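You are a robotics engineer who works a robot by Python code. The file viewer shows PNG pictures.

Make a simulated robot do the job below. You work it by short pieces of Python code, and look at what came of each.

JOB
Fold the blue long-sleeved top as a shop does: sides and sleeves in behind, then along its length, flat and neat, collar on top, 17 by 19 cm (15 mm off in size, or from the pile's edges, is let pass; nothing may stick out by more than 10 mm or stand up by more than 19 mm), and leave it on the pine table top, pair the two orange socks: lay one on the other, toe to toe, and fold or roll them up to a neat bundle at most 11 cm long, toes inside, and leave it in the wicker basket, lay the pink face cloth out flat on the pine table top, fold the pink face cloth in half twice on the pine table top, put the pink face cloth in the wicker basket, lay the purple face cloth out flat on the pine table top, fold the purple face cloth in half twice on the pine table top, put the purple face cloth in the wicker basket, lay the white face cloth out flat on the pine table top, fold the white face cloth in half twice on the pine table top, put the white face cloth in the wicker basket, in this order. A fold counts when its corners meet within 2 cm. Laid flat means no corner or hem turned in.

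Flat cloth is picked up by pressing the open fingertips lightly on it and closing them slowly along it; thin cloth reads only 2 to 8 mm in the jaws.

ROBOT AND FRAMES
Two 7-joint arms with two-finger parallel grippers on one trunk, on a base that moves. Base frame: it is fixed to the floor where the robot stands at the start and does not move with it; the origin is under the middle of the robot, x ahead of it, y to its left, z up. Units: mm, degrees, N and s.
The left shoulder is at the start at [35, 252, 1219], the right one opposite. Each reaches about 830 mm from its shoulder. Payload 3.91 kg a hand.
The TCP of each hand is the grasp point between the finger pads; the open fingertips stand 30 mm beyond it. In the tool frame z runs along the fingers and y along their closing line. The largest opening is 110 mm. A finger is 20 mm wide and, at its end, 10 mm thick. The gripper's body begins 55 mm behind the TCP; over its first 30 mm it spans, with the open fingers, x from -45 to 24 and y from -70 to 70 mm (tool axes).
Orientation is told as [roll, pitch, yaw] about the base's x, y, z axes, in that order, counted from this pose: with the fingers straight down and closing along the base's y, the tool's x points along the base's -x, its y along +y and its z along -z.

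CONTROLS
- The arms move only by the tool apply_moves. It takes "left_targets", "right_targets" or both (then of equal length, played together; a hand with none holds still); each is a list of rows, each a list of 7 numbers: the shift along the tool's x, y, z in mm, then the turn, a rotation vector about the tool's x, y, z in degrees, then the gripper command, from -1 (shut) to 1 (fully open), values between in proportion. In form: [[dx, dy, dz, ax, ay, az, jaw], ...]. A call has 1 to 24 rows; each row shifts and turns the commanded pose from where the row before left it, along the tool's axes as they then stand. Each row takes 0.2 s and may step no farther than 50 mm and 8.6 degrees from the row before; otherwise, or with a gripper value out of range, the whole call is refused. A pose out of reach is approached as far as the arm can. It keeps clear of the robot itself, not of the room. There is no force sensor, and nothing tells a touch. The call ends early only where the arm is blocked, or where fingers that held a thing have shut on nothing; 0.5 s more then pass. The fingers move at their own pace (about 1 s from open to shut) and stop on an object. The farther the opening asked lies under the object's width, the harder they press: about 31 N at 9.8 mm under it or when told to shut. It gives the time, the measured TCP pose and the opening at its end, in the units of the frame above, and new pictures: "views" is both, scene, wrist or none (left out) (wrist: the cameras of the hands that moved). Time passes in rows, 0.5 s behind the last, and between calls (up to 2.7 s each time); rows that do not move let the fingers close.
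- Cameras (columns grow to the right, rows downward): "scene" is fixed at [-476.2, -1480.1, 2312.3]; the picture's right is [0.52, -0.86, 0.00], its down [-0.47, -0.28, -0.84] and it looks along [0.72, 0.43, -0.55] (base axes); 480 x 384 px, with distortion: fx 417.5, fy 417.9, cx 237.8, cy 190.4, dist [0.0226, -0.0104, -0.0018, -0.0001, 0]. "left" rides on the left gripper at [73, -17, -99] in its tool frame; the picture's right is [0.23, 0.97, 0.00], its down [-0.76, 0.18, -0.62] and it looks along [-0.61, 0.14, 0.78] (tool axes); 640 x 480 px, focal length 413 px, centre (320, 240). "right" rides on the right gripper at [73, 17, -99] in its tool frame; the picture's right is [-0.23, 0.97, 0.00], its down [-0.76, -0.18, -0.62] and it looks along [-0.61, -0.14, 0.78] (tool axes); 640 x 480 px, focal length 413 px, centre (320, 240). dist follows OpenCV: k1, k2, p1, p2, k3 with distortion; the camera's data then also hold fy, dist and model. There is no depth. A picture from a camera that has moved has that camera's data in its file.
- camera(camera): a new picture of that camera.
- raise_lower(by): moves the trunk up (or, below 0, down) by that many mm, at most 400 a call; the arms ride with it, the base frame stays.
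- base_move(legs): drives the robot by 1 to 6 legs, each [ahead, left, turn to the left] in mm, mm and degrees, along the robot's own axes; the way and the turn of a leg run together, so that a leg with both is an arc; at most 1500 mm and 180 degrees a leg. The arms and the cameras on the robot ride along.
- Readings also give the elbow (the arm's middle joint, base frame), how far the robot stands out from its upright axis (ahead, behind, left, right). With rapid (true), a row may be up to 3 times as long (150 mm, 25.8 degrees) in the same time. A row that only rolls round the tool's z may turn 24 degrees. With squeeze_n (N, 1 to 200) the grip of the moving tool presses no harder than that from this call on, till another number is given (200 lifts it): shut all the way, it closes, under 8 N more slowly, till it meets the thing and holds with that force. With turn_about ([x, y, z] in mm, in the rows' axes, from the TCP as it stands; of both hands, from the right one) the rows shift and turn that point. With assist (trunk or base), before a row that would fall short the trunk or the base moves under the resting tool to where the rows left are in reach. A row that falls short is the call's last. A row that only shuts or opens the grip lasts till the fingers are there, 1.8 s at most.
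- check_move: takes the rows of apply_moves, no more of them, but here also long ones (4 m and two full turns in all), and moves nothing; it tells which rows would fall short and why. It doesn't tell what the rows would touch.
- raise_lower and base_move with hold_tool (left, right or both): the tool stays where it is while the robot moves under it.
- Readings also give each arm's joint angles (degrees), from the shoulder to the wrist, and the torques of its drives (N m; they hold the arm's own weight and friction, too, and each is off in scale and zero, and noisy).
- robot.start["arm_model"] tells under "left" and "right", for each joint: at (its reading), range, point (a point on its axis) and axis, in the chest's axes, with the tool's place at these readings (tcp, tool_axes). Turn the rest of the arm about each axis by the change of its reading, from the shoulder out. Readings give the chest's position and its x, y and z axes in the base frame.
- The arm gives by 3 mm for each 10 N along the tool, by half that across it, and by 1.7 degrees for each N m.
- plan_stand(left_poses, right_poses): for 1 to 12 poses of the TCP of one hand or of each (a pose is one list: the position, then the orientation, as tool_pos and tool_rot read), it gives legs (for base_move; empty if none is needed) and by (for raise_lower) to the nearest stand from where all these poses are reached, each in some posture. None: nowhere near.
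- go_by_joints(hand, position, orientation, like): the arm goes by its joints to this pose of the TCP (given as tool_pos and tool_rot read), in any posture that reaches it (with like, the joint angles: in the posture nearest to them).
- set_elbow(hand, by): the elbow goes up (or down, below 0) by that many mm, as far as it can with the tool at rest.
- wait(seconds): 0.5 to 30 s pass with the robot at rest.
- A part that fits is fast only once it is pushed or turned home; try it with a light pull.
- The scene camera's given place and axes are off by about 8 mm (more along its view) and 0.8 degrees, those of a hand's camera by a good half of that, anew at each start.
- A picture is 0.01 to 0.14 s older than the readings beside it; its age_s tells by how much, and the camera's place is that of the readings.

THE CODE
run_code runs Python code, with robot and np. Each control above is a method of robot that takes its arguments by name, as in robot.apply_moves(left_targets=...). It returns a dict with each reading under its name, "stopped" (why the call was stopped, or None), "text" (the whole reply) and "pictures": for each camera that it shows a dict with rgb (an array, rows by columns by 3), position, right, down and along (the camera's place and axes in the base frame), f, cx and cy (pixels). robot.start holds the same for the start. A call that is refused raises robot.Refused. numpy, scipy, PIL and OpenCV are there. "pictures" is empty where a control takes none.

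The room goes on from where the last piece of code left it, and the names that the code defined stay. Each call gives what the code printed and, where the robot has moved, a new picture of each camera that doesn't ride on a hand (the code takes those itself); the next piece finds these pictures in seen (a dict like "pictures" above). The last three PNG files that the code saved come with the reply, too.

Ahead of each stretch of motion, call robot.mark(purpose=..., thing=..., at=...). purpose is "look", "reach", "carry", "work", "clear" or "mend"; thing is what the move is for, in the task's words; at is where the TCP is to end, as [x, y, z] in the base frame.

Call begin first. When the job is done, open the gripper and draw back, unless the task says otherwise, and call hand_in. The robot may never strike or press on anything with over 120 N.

Request:
begin()

```text
The code runs in /workdir/runs/start0.
t: 0.0
left_tool_pos: [496.7, -9.4, 1002.8]
left_tool_rot: [-0.2, 0.2, -0.1]
left_gripper_width: 110.1
left_joint angles: [113.0, 7.3, -103.9, 79.2, -80.8, 78.4, -110.0]
left_joint torques: [21.43, -0.08, 7.52, -0.22, 0.01, -0.03, 0.09]
left_elbow: [367.0, 265.1, 1250.0]
right_tool_pos: [301.6, -390.5, 1001.2]
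right_tool_rot: [-0.5, -0.1, -0.4]
right_gripper_width: 110.1
right_joint angles: [9.9, 86.4, 2.5, 135.1, 84.1, -89.8, 45.2]
right_joint torques: [8.09, 12.99, 6.73, 0.92, -0.05, -0.03, -0.06]
right_elbow: [61.9, -584.0, 1196.0]
trunk travel left (down, up): [-474.0, 41.0]
robot x, y, heading: [-0.0, 0.4, -0.2]
stands out: [550.0, 280.0, 340.0, 660.0]
chest position: [15.6, -0.0, 1224.8]
chest axes: [[0.9589, 0.0, -0.2839], [0.0, 1.0, 0.0], [0.2839, 0.0, 0.9589]]
at 0 s; pictures: scene
```

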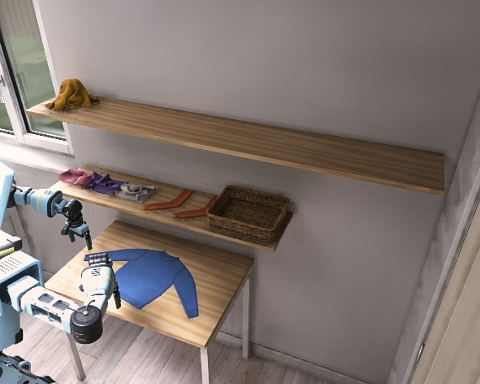

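```python
import numpy as np, cv2, json
from PIL import Image
print(robot.start.keys())
for k,v in robot.start.items():
    if k not in('pictures','text'): print(k,v)
def save(p,name,s=1):
    im=Image.fromarray(p['rgb'])
    if s!=1: im=im.resize((int(im.width*s),int(im.height*s)),Image.LANCZOS)
    im.save(name)
P={}
for c in ['scene','left','right']:
    r=robot.camera(camera=c)
    P[c]=r['pictures'][c]
    print({k:v for k,v in P[c].items() if k!='rgb'})
save(P['scene'],'s.png',3);save(P['left'],'l.png');save(P['right'],'r.png')
```

```text
dict_keys(['stopped', 'text', 't', 'left_tool_pos', 'left_tool_rot', 'left_gripper_width', 'left_joint angles', 'left_joint torques', 'left_elbow', 'right_tool_pos', 'right_tool_rot', 'right_gripper_width', 'right_joint angles', 'right_joint torques', 'right_elbow', 'trunk travel left (down, up)', 'robot x, y, heading', 'stands out', 'chest position', 'chest axes', 'pictures', 'arm_model'])
stopped None
t 0.0
left_tool_pos [496.7, -9.4, 1002.8]
left_tool_rot [-0.2, 0.2, -0.1]
left_gripper_width 110.1
left_joint angles [113.0, 7.3, -103.9, 79.2, -80.8, 78.4, -110.0]
left_joint torques [21.43, -0.08, 7.52, -0.22, 0.01, -0.03, 0.09]
left_elbow [367.0, 265.1, 1250.0]
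right_tool_pos [301.6, -390.5, 1001.2]
right_tool_rot [-0.5, -0.1, -0.4]
right_gripper_width 110.1
right_joint angles [9.9, 86.4, 2.5, 135.1, 84.1, -89.8, 45.2]
right_joint torques [8.09, 12.99, 6.73, 0.92, -0.05, -0.03, -0.06]
right_elbow [61.9, -584.0, 1196.0]
trunk travel left (down, up) [-474.0, 41.0]
robot x, y, heading [-0.0, 0.4, -0.2]
stands out [550.0, 280.0, 340.0, 660.0]
chest position [15.6, -0.0, 1224.8]
chest axes [[0.9589, 0.0, -0.2839], [0.0, 1.0, 0.0], [0.2839, 0.0, 0.9589]]
arm_model {'left': {'at': [112.96, 7.28, -103.88, 79.16, -80.78, 78.39, -110.01], 'range': [[-66.0, 170.0], [-23.0, 147.0], [-147.0, 147.0], [2.0, 144.0], [-164.0, 164.0], [-115.0, 115.0], [-172.0, 172.0]], 'point': [[20.0, 182.0, 0.0], [20.0, 252.0, 0.0], [111.2, 264.7, 38.6], [330.2, 265.3, 123.6], [392.8, 183.8, 126.4], [471.1, -8.8, 106.2], [486.5, -9.0, 53.4]], 'axis': [[0.0, -1.0, 0.0], [-0.3901, 0.0, 0.9208], [-0.9133, -0.1267, -0.387], [0.3508, 0.2379, -0.9057], [-0.375, 0.9219, 0.097], [0.9032, 0.3398, 0.2622], [-0.28, 0.0035, 0.96]], 'slides': [False, False, False, False, False, False, False], 'tcp': [524.3, -9.4, -76.2], 'tool_axes': [[-0.96, 0.0026, -0.28], [0.0035, 1.0, -0.0026], [0.28, -0.0035, -0.96]]}, 'right': {'at': [9.85, 86.41, 2.47, 135.06, 84.1, -89.83, 45.21], 'range': [[-66.0, 170.0], [-23.0, 147.0], [-147.0, 147.0], [2.0, 144.0], [-164.0, 164.0], [-115.0, 115.0], [-172.0, 172.0]], 'point': [[20.0, -182.0, 0.0], [20.0, -252.0, 0.0], [21.1, -351.6, -6.2], [52.9, -584.2, -14.2], [140.9, -536.2, 8.2], [283.5, -389.0, 48.8], [299.2, -389.5, -3.9]], 'axis': [[0.0, -1.0, 0.0], [-0.9853, 0.0, -0.1711], [0.0107, -0.998, -0.0618], [-0.213, -0.0626, 0.975], [0.6825, 0.7046, 0.1943], [0.6735, -0.7096, 0.207], [0.2857, -0.0084, -0.9583]], 'slides': [False, False, False, False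, False, False, False], 'tcp': [337.8, -390.6, -133.3], 'tool_axes': [[-0.9583, 0.0073, -0.2858], [0.0093, 0.9999, -0.006], [0.2857, -0.0084, -0.9583]]}}
{'position': array([ -476.2, -1480.1,  2312.3]), 'right': array([ 0.5181, -0.8553,  0.    ]), 'down': array([-0.4668, -0.2827, -0.838 ]), 'along': array([ 0.7167,  0.4342, -0.5457]), 'f': 417.5, 'cx': 237.8, 'cy': 190.4, 'fy': 417.9, 'dist': array([ 0.0226, -0.0104, -0.0018, -0.0001,  0.    ]), 'model': 'radial', 'age_s': 0.026}
{'position': array([ 423.2,  -25.9, 1102.6]), 'right': array([-0.225 ,  0.9743, -0.002 ]), 'down': array([0.764 , 0.1777, 0.6204]), 'along': array([ 0.6048,  0.1381, -0.7843]), 'f': 412.8, 'cx': 320.0, 'cy': 240.0, 'age_s': 0.028}
{'position': array([ 228.6, -371.6, 1101. ]), 'right': array([ 0.2342,  0.9721, -0.0066]), 'down': array([ 0.7585, -0.1785,  0.6268]), 'along': array([ 0.6082, -0.1518, -0.7791]), 'f': 412.8, 'cx': 320.0, 'cy': 240.0, 'age_s': 0.039}
at 0 s; pictures: s.png, l.png, r.png
```

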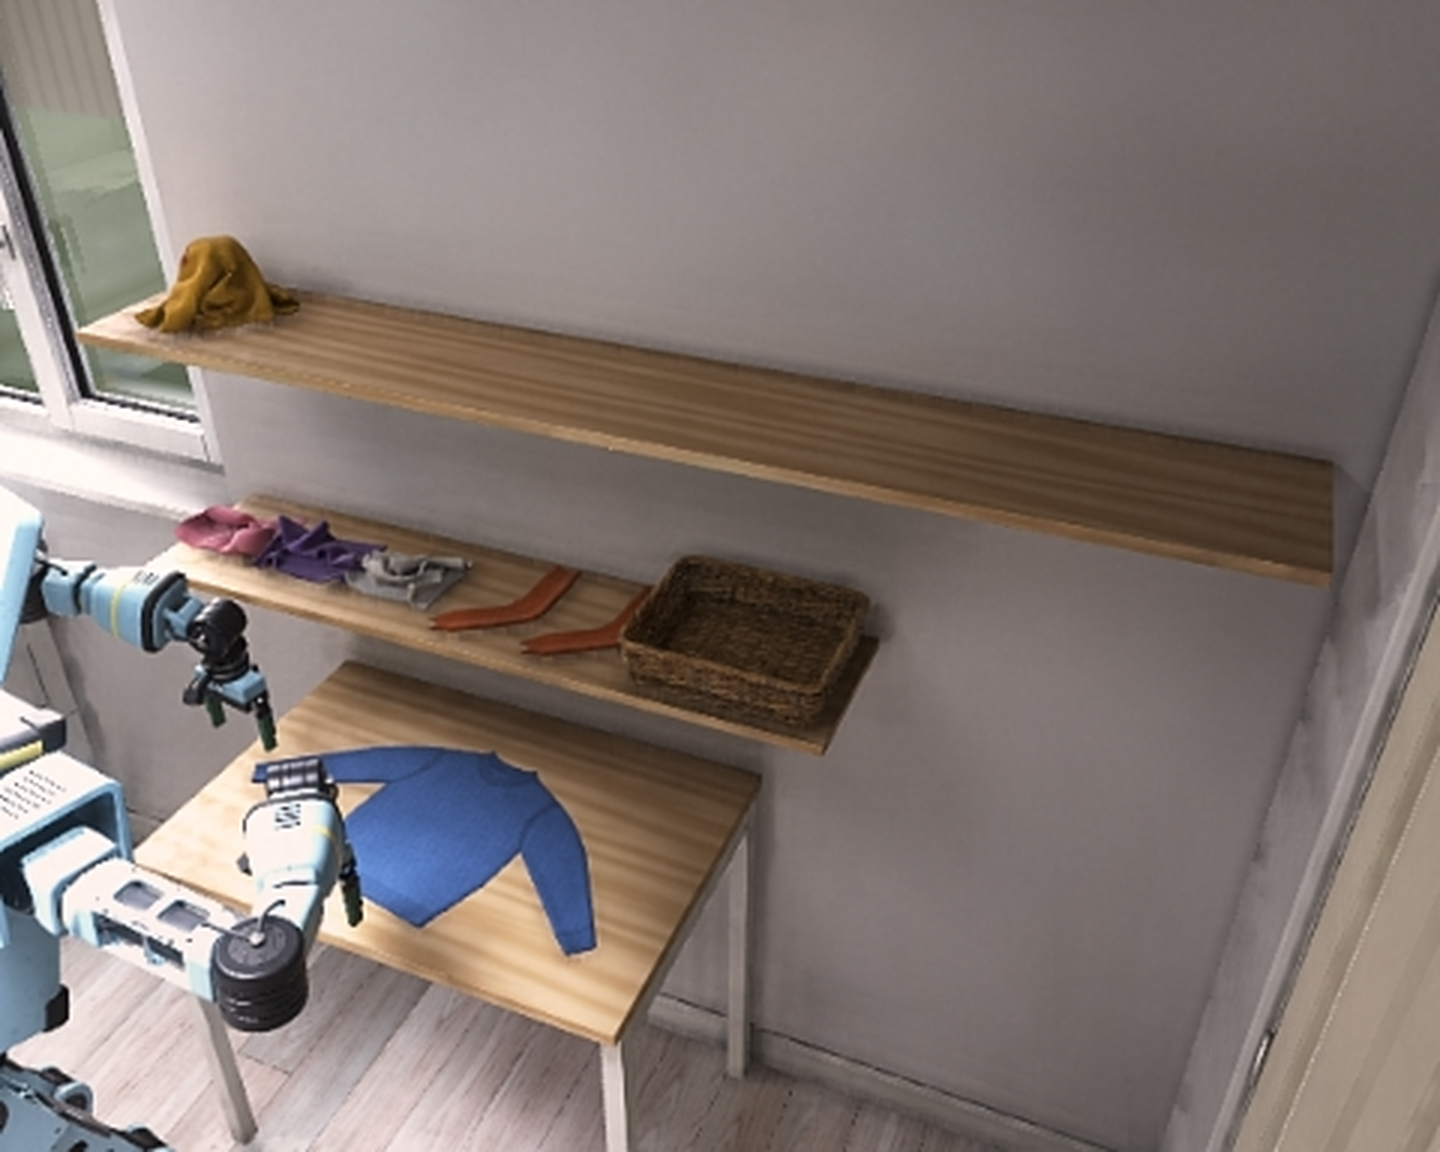

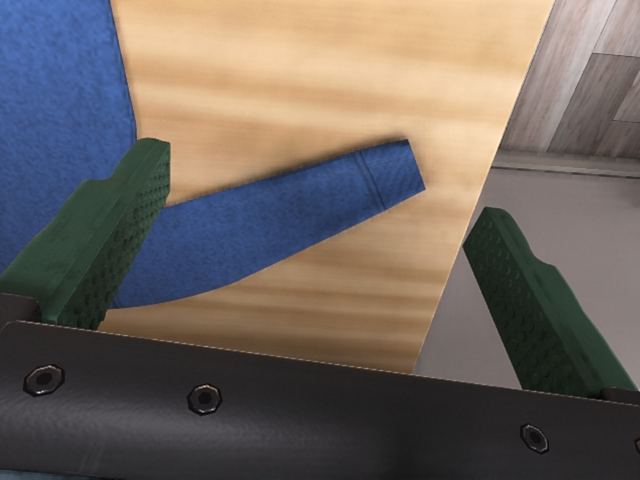

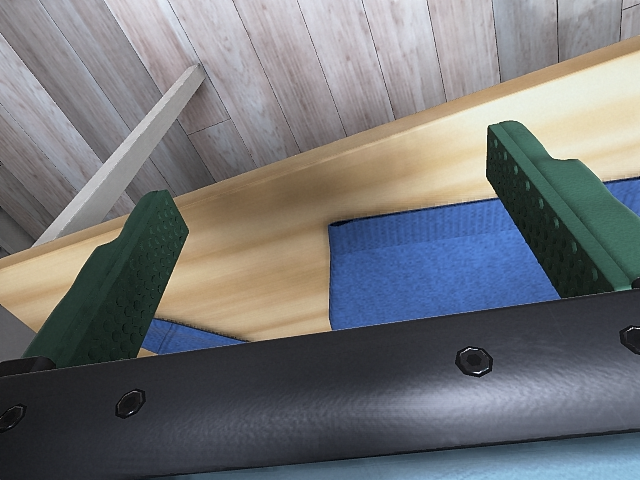

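```python
from scipy.spatial.transform import Rotation as Rot
def ray(p,uv):
    uv=np.array(uv,float).reshape(-1,2)
    K=np.array([[p['f'],0,p['cx']],[0,p.get('fy',p['f']),p['cy']],[0,0,1.]])
    d=np.array(p.get('dist',np.zeros(5)),float)
    n=cv2.undistortPoints(uv.reshape(-1,1,2),K,d).reshape(-1,2)
    v=n[:,:1]*np.array(p['right'])+n[:,1:]*np.array(p['down'])+np.array(p['along'])
    return v/np.linalg.norm(v,axis=1,keepdims=True)
def onz(p,uv,z):
    v=ray(p,uv);o=np.array(p['position'])
    return o+v*((z-o[2])/v[:,2])[:,None]
def proj(p,X):
    X=np.array(X,float).reshape(-1,3)-np.array(p['position'])
    M=np.array([p['right'],p['down'],p['along']],float)
    c=X@np.linalg.inv(M.T).T
    x=c[:,0]/c[:,2];y=c[:,1]/c[:,2]
    k1,k2,p1,p2,k3=p.get('dist',np.zeros(5))
    r2=x*x+y*y;f=1+k1*r2+k2*r2*r2+k3*r2**3
    xd=x*f+2*p1*x*y+p2*(r2+2*x*x);yd=y*f+p1*(r2+2*y*y)+2*p2*x*y
    o=np.stack([xd*p['f']+p['cx'],yd*p.get('fy',p['f'])+p['cy']],1)
    o[c[:,2]<=0]=-1e4
    return o
def tri(*obs):
    A=np.zeros((3,3));b=np.zeros(3);L=[]
    for p,uv in obs:
        v=ray(p,uv)[0];o=np.array(p['position']);M=np.eye(3)-np.outer(v,v);A+=M;b+=M@o;L.append((M,o))
    X=np.linalg.solve(A,b)
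    return X.round(1),[round(float(np.linalg.norm(M@(X-o))),1) for M,o in L]
def crop(p,box,s,name,grid=20):
    x0,y0,x1,y1=box
    im=cv2.resize(p['rgb'][y0:y1,x0:x1],None,fx=s,fy=s,interpolation=cv2.INTER_CUBIC).copy()
    if grid:
      for x in range((x0//grid+1)*grid,x1,grid):
        u=int((x-x0+.5)*s);cv2.line(im,(u,0),(u,8),(255,255,0),1);cv2.putText(im,str(x),(u-12,20),0,.4,(255,255,0),1)
      for y in range((y0//grid+1)*grid,y1,grid):
        u=int((y-y0+.5)*s);cv2.line(im,(0,u),(8,u),(255,255,0),1);cv2.putText(im,str(y),(10,u+4),0,.4,(255,255,0),1)
    Image.fromarray(im).save(name)
def ortho(p,z,xr,yr,s=1.5,name=None,grid=50):
    # top view: up=+x, left=+y
    xs=np.arange(xr[1],xr[0],-1/s);ys=np.arange(yr[1],yr[0],-1/s)
    Y,X=np.meshgrid(ys,xs)
    uv=proj(p,np.stack([X.ravel(),Y.ravel(),np.full(X.size,z)],1)).astype(np.float32)
    im=cv2.remap(p['rgb'],uv[:,0].reshape(X.shape),uv[:,1].reshape(X.shape),cv2.INTER_CUBIC)
    raw=im.copy()
    if grid:
        ov=im.copy()
        for x in range(int(np.ceil(xr[0]/grid))*grid,int(xr[1]),grid):
            v=int((xr[1]-x)*s);cv2.line(ov,(0,v),(im.shape[1],v),(255,255,255),1)
        for y in range(int(np.ceil(yr[0]/grid))*grid,int(yr[1]),grid):
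            u=int((yr[1]-y)*s);cv2.line(ov,(u,0),(u,im.shape[0]),(255,255,255),1)
        im=cv2.addWeighted(im,.7,ov,.3,0)
        for x in range(int(np.ceil(xr[0]/grid))*grid,int(xr[1]),grid):
            v=int((xr[1]-x)*s);cv2.putText(im,str(x),(2,v-2),0,.42,(255,0,0),1)
        for y in range(int(np.ceil(yr[0]/grid))*grid,int(yr[1]),grid):
            u=int((yr[1]-y)*s);cv2.putText(im,str(y),(u+2,12),0,.42,(255,0,0),1)
    if name: Image.fromarray(im).save(name)
    return im
P0=dict(P)
crop(P['scene'],(35,210,265,360),6,'a.png')
crop(P['scene'],(45,155,300,260),6,'b.png')
```

```text
at 0 s; pictures: a.png, b.png
```

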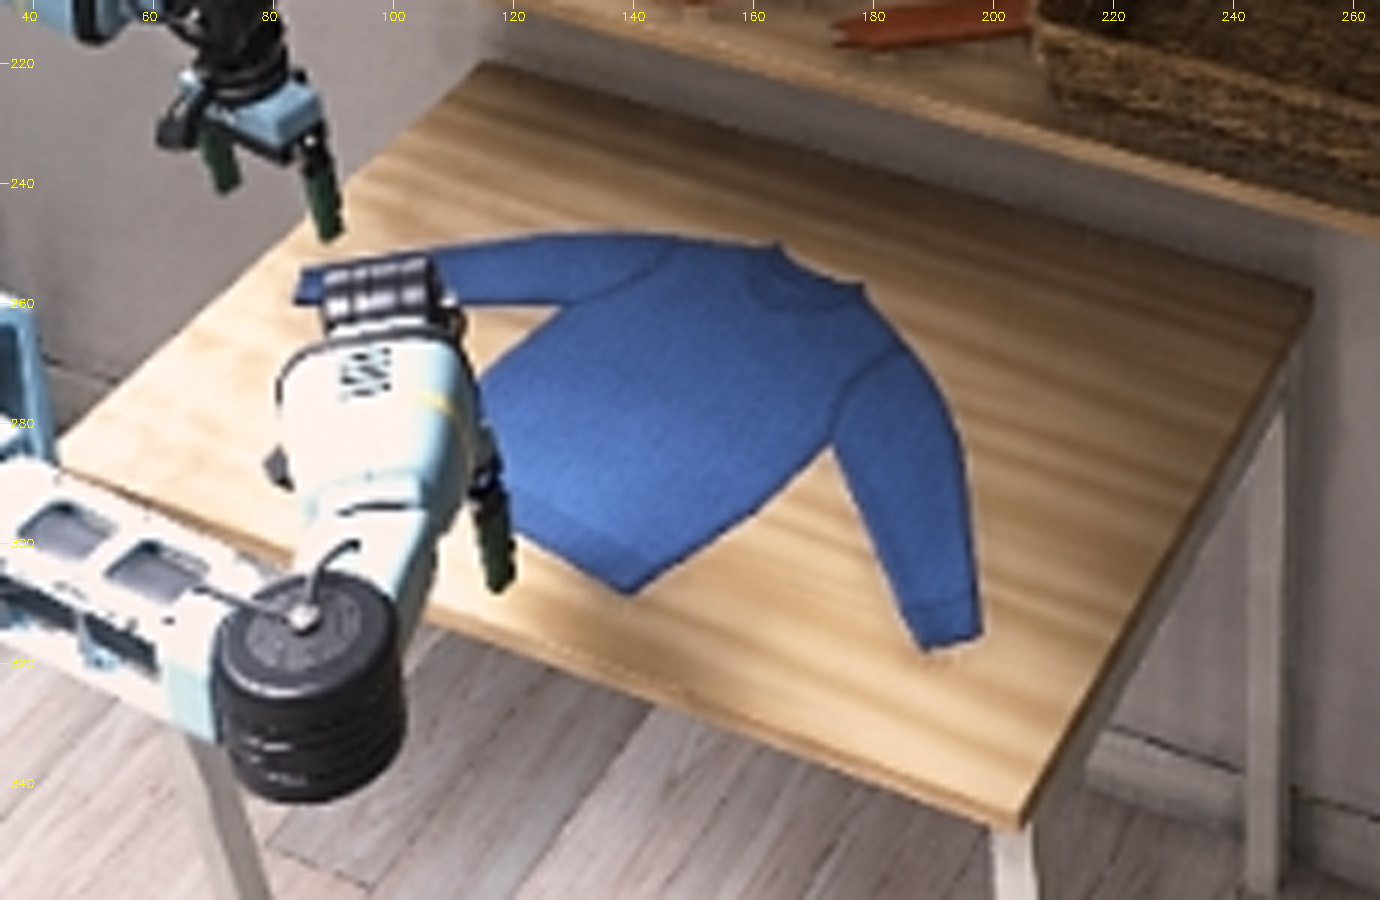

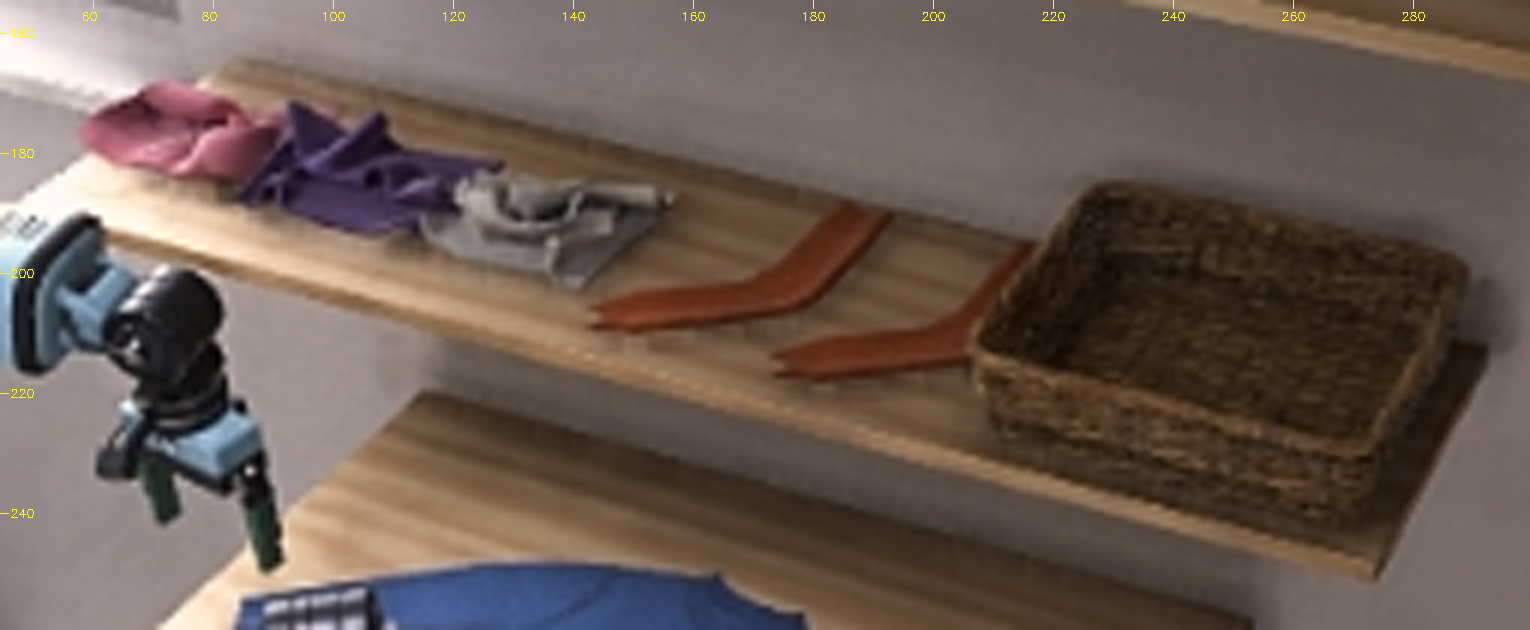

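```python
S=P['scene']
print(tri((S,(83.0,259.7)),(P['left'],(409,140))))
print(tri((S,(84.7,254)),(P['left'],(425,188))))
print(tri((S,(139,308.3)),(P['right'],(329,223))))
for z in (720,740,760):
    print(z,onz(S,[(114.5,219.5),(253,257.5),(204.3,344.5),(43,283)],z).round())
```

```text
(array([531. ,  77.8, 795.6]), [13.9, 13.9])
(array([564.2, 101.5, 802.4]), [14.6, 14.6])
(array([ 417.1, -414.5,  822.9]), [10.2, 10.2])
720 [[ 925.  277.  720.]
 [1070. -643.  720.]
 [ 462. -737.  720.]
 [ 336.  195.  720.]]
740 [[ 907.  255.  740.]
 [1051. -653.  740.]
 [ 450. -747.  740.]
 [ 326.  174.  740.]]
760 [[ 889.  233.  760.]
 [1031. -664.  760.]
 [ 438. -756.  760.]
 [ 316.  153.  760.]]
at 0 s; pictures: none, as the robot has not moved
```

```python
from scipy.optimize import least_squares
R0=np.diag([-1.,1,-1])
def Rof(rpy): return Rot.from_euler('xyz',rpy,degrees=True).as_matrix()@R0
def rpyof(R): return Rot.from_matrix(R@R0.T).as_euler('xyz',degrees=True)
def adj(p,d):
    q=dict(p);M=np.array([p['right'],p['down'],p['along']]).T
    U,_,Vt=np.linalg.svd(M);M=U@Vt
    M2=M@Rot.from_rotvec(np.radians(d[:3])).as_matrix()
    q['right'],q['down'],q['along']=M2.T
    q['position']=np.array(p['position'])+M@np.array(d[3:6]);return q
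st=robot.start
def tip(st,h,sg,w=None):
    R=Rof(st[h+'_tool_rot']);w=st[h+'_gripper_width']
    return np.array(st[h+'_tool_pos'])+R@np.array([0,sg*(w/2+5),30])
print(proj(S,[tip(st,'left',1),tip(st,'left',-1),tip(st,'right',-1)]))
for h in('left','right'):
    R=Rof(st[h+'_tool_rot'])
    pts=[np.array(st[h+'_tool_pos'])+R@np.array([x,sg*55,30]) for sg in(-1,1) for x in(-10,10)]
    print(h,proj(P[h],pts).round(1))
crop(P['left'],(100,110,220,230),6,'a.png');crop(P['left'],(440,180,560,300),6,'b.png')
crop(P['scene'],(55,220,135,320),9,'c.png',10)
```

```text
[[ 76.72448562 237.49744856]
 [ 93.72013261 245.62367272]
 [122.6881769  303.57352695]]
left [[162.1 173.5]
 [161.8 120.7]
 [449.7 229.3]
 [472.7 186.6]]
right [[187.9 227. ]
 [164.6 184.1]
 [475.1 170.4]
 [475.2 117.5]]
at 0 s; pictures: a.png, b.png, c.png
```

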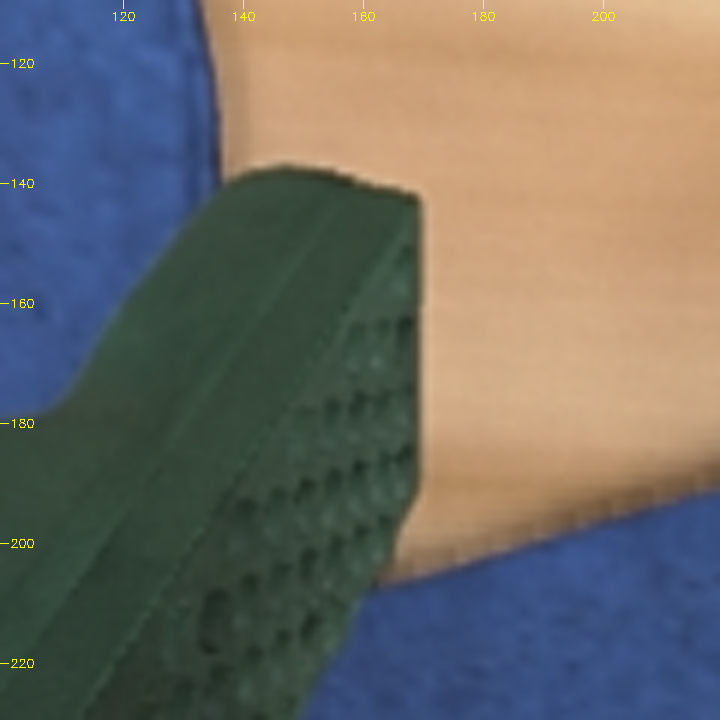

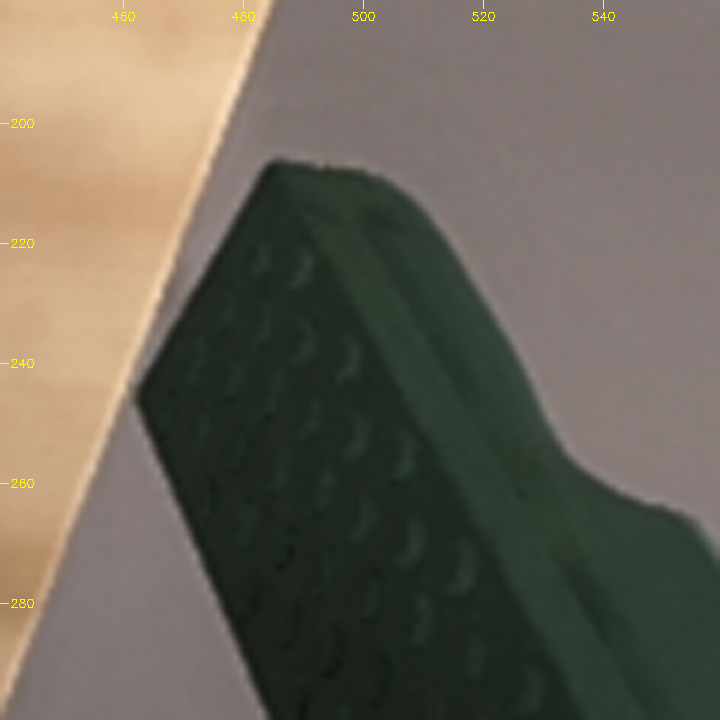

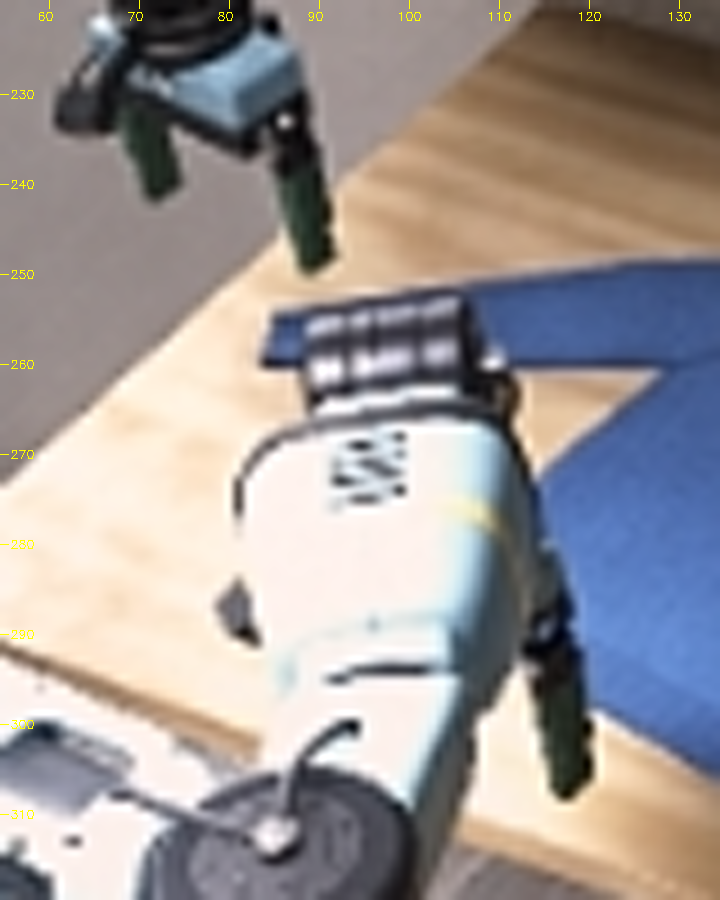

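```python
crop(P['right'],(110,160,230,280),6,'a.png');crop(P['right'],(450,100,570,220),6,'b.png')
crop(S,(0,60,480,384),3,'c.png',20)
```

```text
at 0 s; pictures: a.png, b.png, c.png
```

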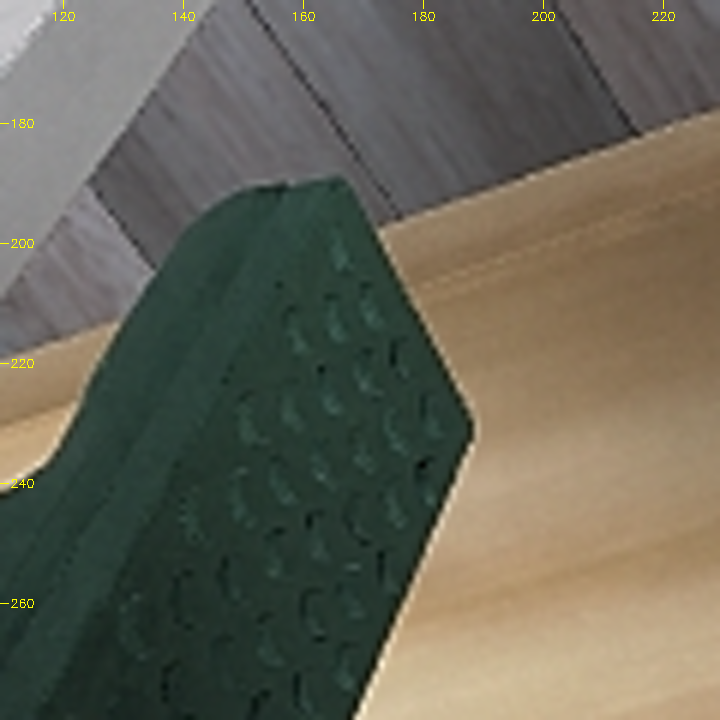

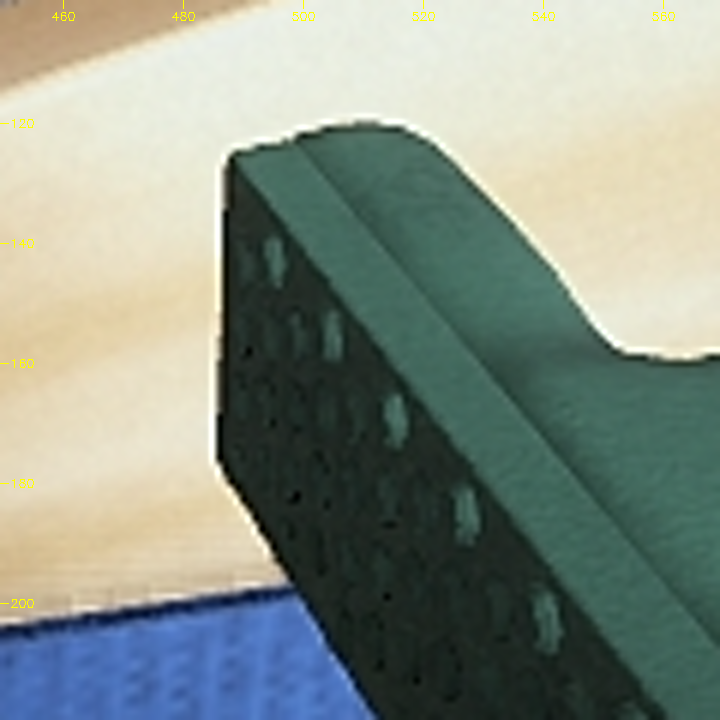

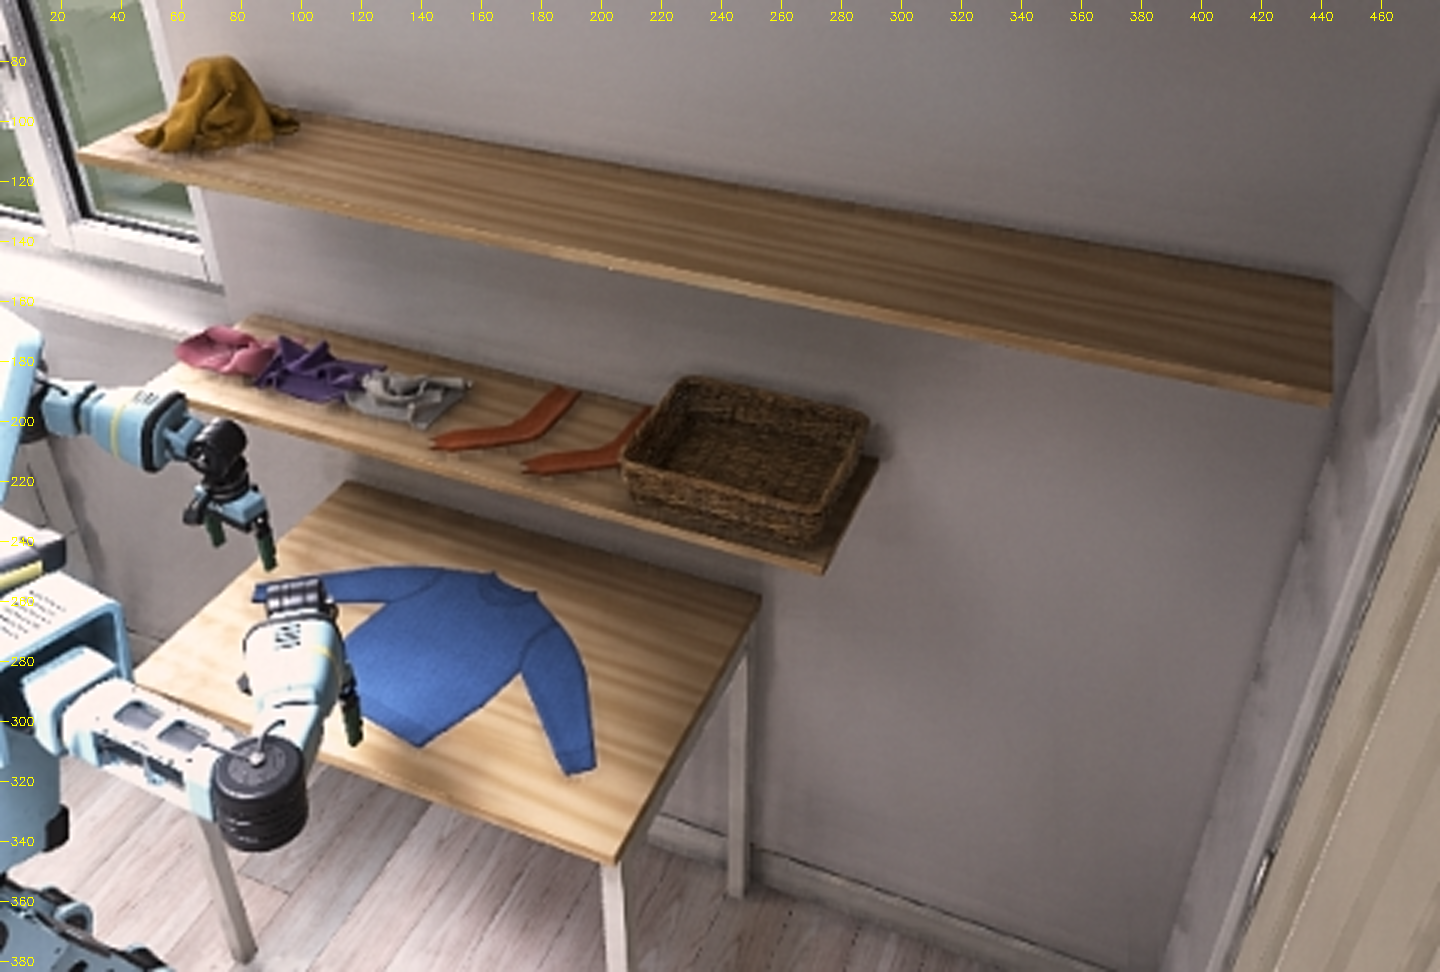

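```python
CAL={'scene':np.zeros(6),'left':np.zeros(6),'right':np.zeros(6)}
fing={'left':[(-1,-1,(169.5,191)),(-1,1,(169.5,142.5)),(1,-1,(462,245.5)),(1,1,(484.5,206))],
      'right':[(-1,-1,(188.8,231)),(-1,1,(166.5,189)),(1,-1,(485.5,176.5)),(1,1,(487,125))]}
def linedist(p,A,B,uv):
    a,b=proj(p,[A,B]);d=(b-a)/np.linalg.norm(b-a);return [np.cross(d,np.array(u)-a) for u in uv]
def res(x):
    C={'scene':x[0:6],'left':x[6:12],'right':x[12:18]}
    Q={k:adj(P0[k],C[k]) for k in C}
    zt,x0,y0,yaw,W,D,fw,ft,fy=x[18:27]
    r=[x[0:3]/.6,x[3:6]/8,x[6:9]/.4,x[9:12]/3.5,x[12:15]/.4,x[15:18]/3.5,[(fw-10)/1,(ft-30)/.7,(fy-55)/.7]]
    for h in fing:
        R=Rof(st[h+'_tool_rot'])
        for sg,sx,uv in fing[h]:
            r.append((proj(Q[h],np.array(st[h+'_tool_pos'])+R@np.array([sx*fw,sg*fy,ft]))[0]-uv)/1.0)
    r.append(((proj(Q['scene'],[tip(st,'left',1),tip(st,'left',-1),tip(st,'right',-1)])-np.array([(72.4,241.2),(89.6,249.3),(117.7,307.9)]))/.8).ravel())
    ex=np.array([np.cos(yaw),np.sin(yaw),0]);ey=np.array([-np.sin(yaw),np.cos(yaw),0])
    NR=np.array([x0,y0,zt]);FR=NR+D*ex;FL=FR+W*ey;NL=NR+W*ey
    r.append(((proj(Q['scene'],[FL,FR,NR])-np.array([(114.7,219.5),(253.2,257.5),(204.5,344.3)]))/.7).ravel())
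    r.append(np.array(linedist(Q['scene'],NL,FL,[(56,272.5),(70,260),(100,232.5)]))/.7)
    r.append(np.array(linedist(Q['scene'],NL,NR,[(106,310.5),(150,325.5),(56,291)]))/1)
    r.append(np.array(linedist(Q['left'],NL+ex*100,NL+ex*400,[(553,0),(462,241),(413,373)]))/2)
    r.append(np.array(linedist(Q['right'],NR+ey*100,NR+ey*500,[(225,192),(180,207)]))/3)
    pts=x[27:33].reshape(3,2)
    for (a,b),(s_,h,uv) in zip(pts,[((83.2,259.9),'left',(409,139.5)),((84.8,254.2),'left',(425.5,188.5)),((139,308.5),'right',(329,223))]):
        r.append((proj(Q['scene'],[a,b,zt+3])[0]-s_)/.6);r.append((proj(Q[h],[a,b,zt+3])[0]-uv)/3)
    # shelves: back edges in the wall plane
    zs,sx,sy,sW,sD,zu,ux,uy,uW,uD=x[33:43]
    a=np.array([sx,sy,zs]);r.append(((proj(Q['scene'],[a,a+sD*ex,a+sD*ex+sW*ey])-np.array([(274.3,248),(292.3,212),(83,164)]))/.8).ravel())
    r.append(np.array(linedist(Q['scene'],a,a+sW*ey,[(62,192.5),(100,203),(180,224)]))/1.5)
    r.append([((a+sD*ex-FR)@ex-10)/15])
    b=np.array([ux,uy,zu]);r.append(((proj(Q['scene'],[b,b+uD*ex,b+uW*ey])-np.array([(443.5,190),(444,153.5),(26,109.5)]))/1).ravel())
    r.append([((b+uD*ex-a-sD*ex)@ex)/3])
    return np.concatenate([np.ravel(q) for q in r])
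x0=np.r_[np.zeros(18),760,440,-750,.15,900,600,10,30,55,530,80,560,100,420,-410,1000,700,-800,1200,300,1400,800,-1300,1800,300]
sol=least_squares(res,x0,x_scale='jac');x=sol.x
sd=np.sqrt(np.diag(np.linalg.inv(sol.jac.T@sol.jac)))
np.set_printoptions(suppress=True,precision=2,linewidth=150)
print(sol.cost);print(x[:18].reshape(3,6));print(x[18:27],sd[18:27],np.degrees(x[21]));print(x[27:33]);print(x[33:],sd[33:]);print(sol.fun.round(1))
CAL={'scene':x[0:6],'left':x[6:12],'right':x[12:18]};XBA=x.copy()
ZT=x[18]
ortho(adj(S,CAL['scene']),ZT+3,(300,1050),(-800,250),1.2,'a.png')
ortho(adj(S,CAL['scene']),x[33]+3,(550,1100),(-900,450),1.1,'b.png')
```

```text
8.569467769607714
[[ 0.34  0.37  0.2   5.79 -2.42 -0.42]
 [ 0.   -0.23  0.09 -2.94 -6.58  1.13]
 [-0.06  0.08 -0.53 -2.08 -2.3   2.67]]
[ 811.27  428.95 -783.45    0.15  888.77  588.68    9.54   29.63   55.4 ] [5.08 3.83 3.62 0.01 4.48 5.75 0.17 0.67 0.56] 8.404178516599167
[ 532.66   61.38  568.94   88.92  433.91 -416.13]
[ 1152.53   770.66  -922.99  1233.29   281.04  1576.92   860.33 -1472.36  1782.96   272.62] [12.52 14.43  7.22 14.5   6.7   9.44 17.91  5.55 23.03 10.39]
[ 0.6  0.6  0.3  0.7 -0.3 -0.1  0.  -0.6  0.2 -0.8 -1.9  0.3 -0.1  0.2 -1.3 -0.6 -0.7  0.8 -0.5 -0.5  0.6  0.   0.1  0.1 -0.5 -0.3  0.3  0.1 -0.1
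 -0.1 -0.   0.2  0.5 -0.1 -0.5 -0.1 -0.1  0.2 -0.1  0.  -0.1  1.2 -0.6 -0.2 -0.2  0.1  0.  -0.4  0.6  0.3  0.4 -0.   1.   0.2 -0.5 -0.5  0.2  0.2
 -0.  -0.2 -0.3  0.2 -0.1  0.2 -0.1  0.1 -0.1  0.1  0.1  0.4  0.3  0.2 -0.4  0.2  0.3  0.4  0.1 -0.2 -0.1 -0.4 -0.4 -0.   0.3 -0.3 -0.2 -0.  -0.1
  0.5 -0. ]
at 0 s; pictures: a.png, b.png
```

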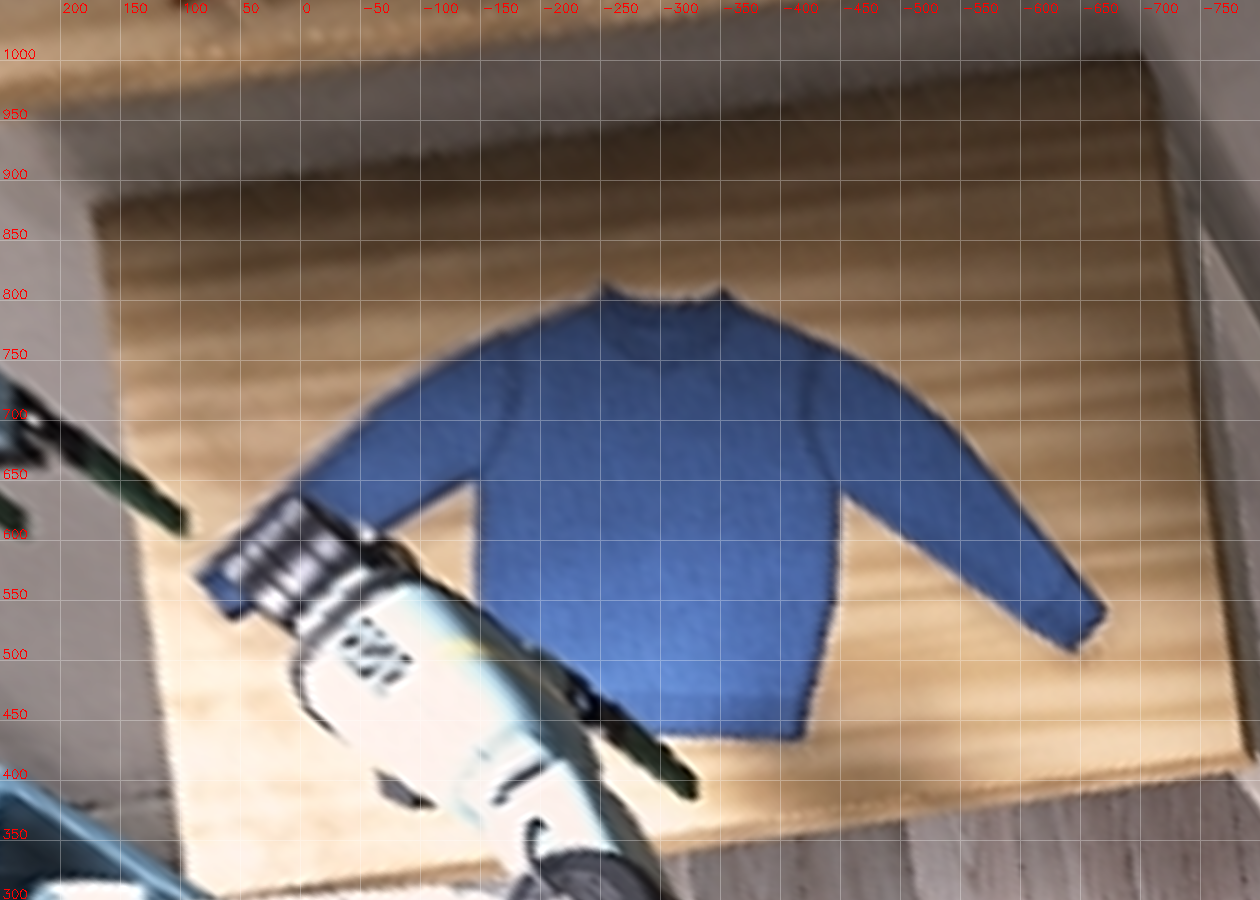

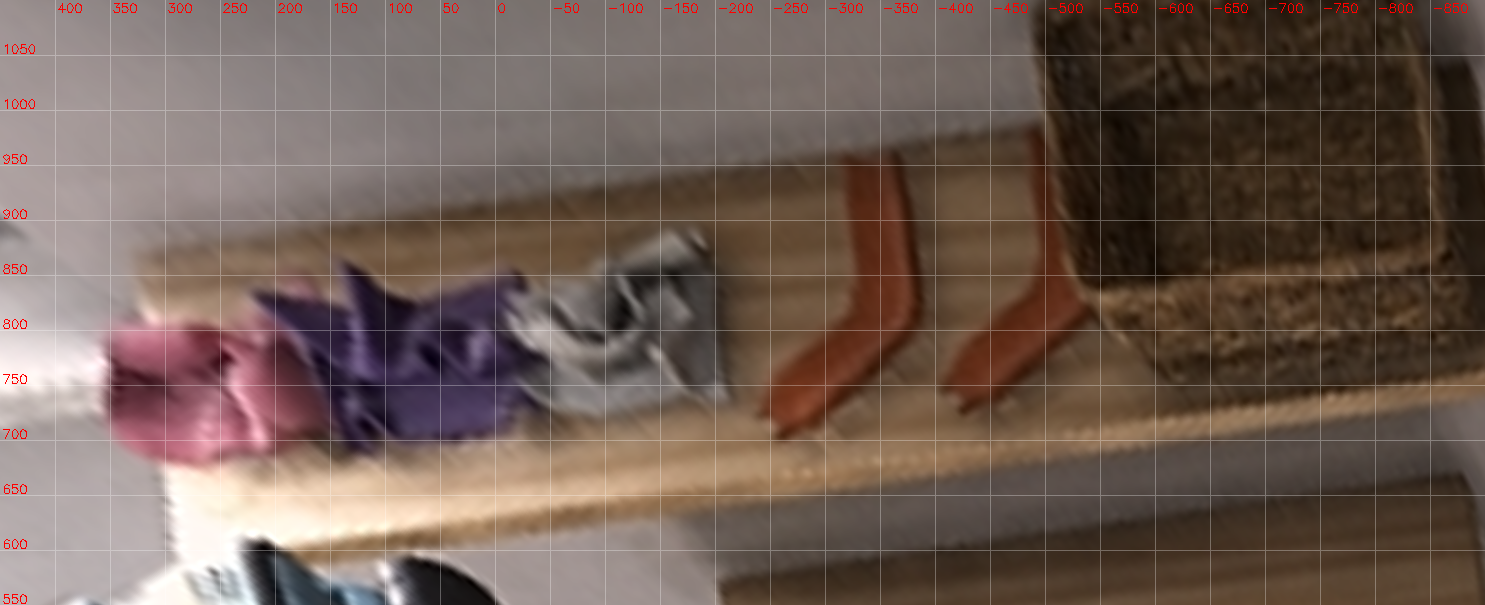

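```python
def cam(c,n=1):
    ps=[robot.camera(camera=c)['pictures'][c] for i in range(n)]
    p=dict(ps[-1]);p['rgb']=np.mean([q['rgb'] for q in ps],0).round().astype(np.uint8);return p
Sa=cam('scene',12);P0['scene']=Sa
q=dict(Sa);q['rgb']=np.clip(Sa['rgb']*1.7,0,255).astype(np.uint8)
crop(q,(135,235,205,290),14,'a.png',10)
ortho(adj(q,CAL['scene']),ZT+3,(650,860),(-450,-150),3.5,'b.png',0)
crop(Sa,(0,150,130,384),5,'c.png',20)
```

```text
at 0 s; pictures: a.png, b.png, c.png
```

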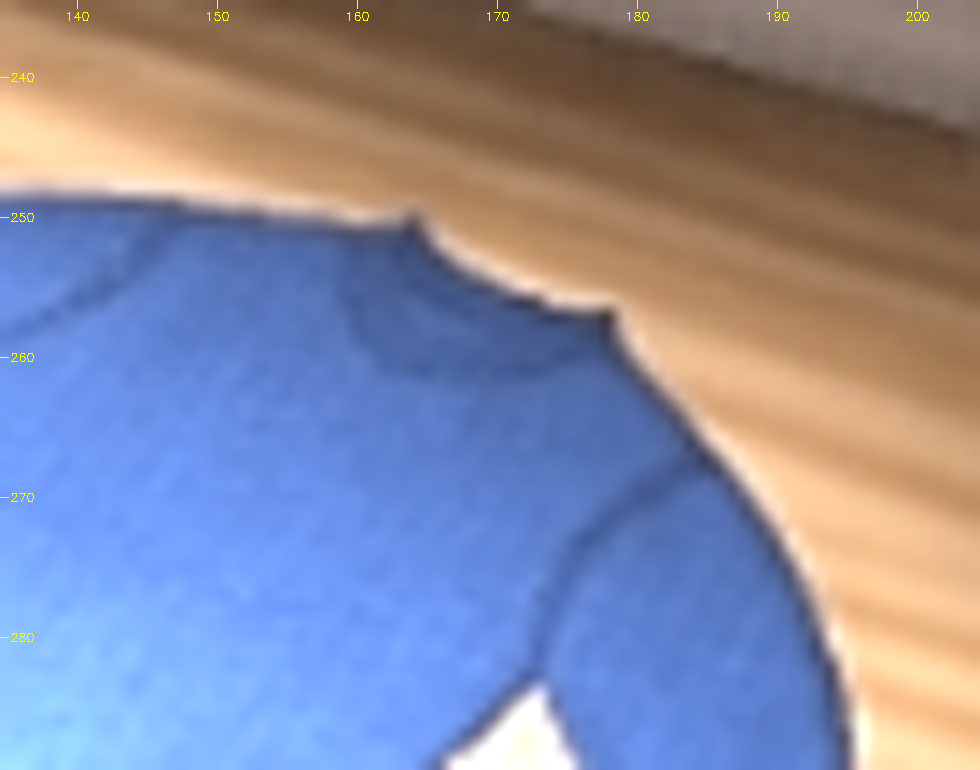

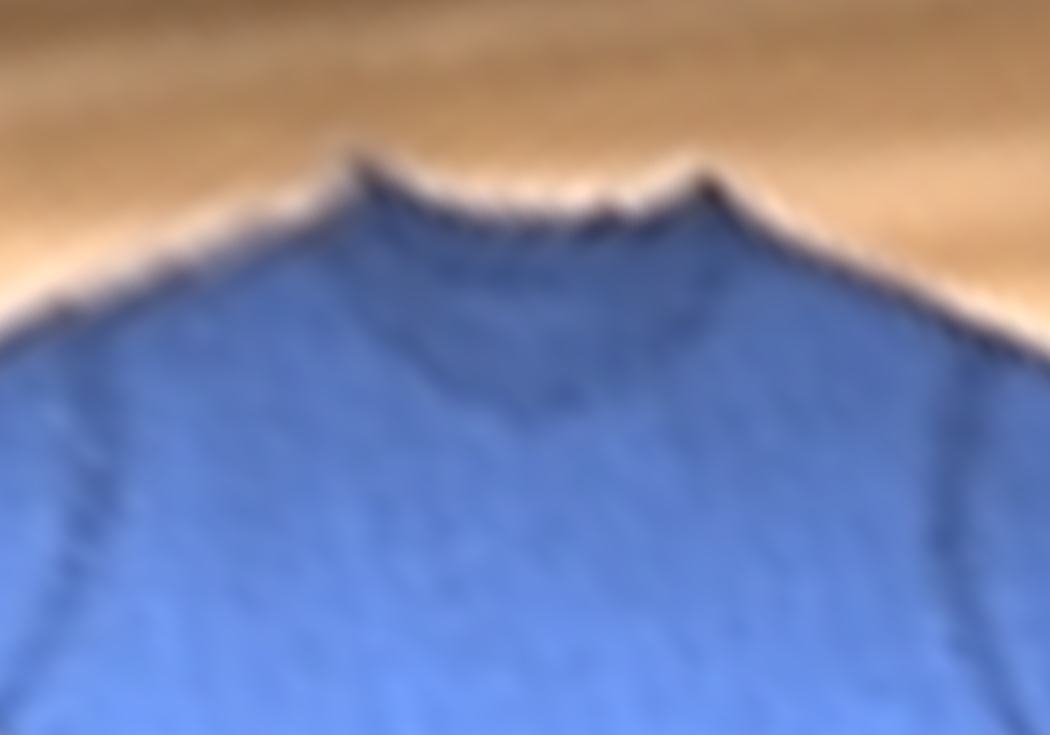

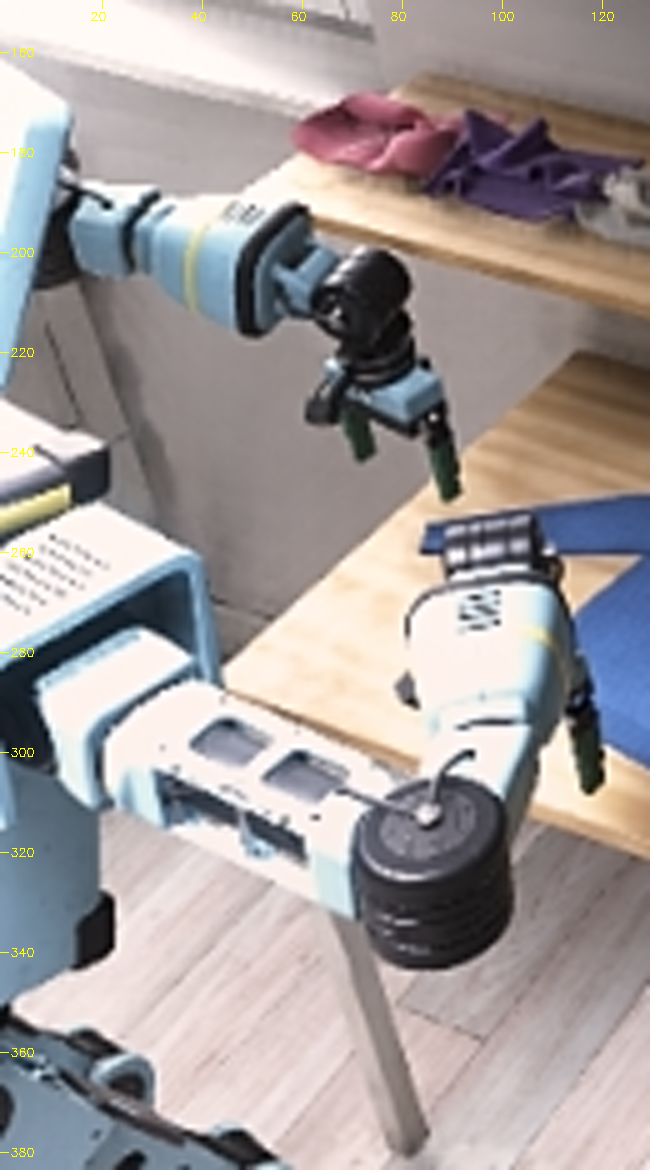

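```python
Ra=cam('right',6);La=cam('left',6)
crop(Ra,(310,180,520,340),6,'a.png',20)
crop(La,(300,120,450,250),7,'b.png',20)
```

```text
at 0 s; pictures: a.png, b.png
```

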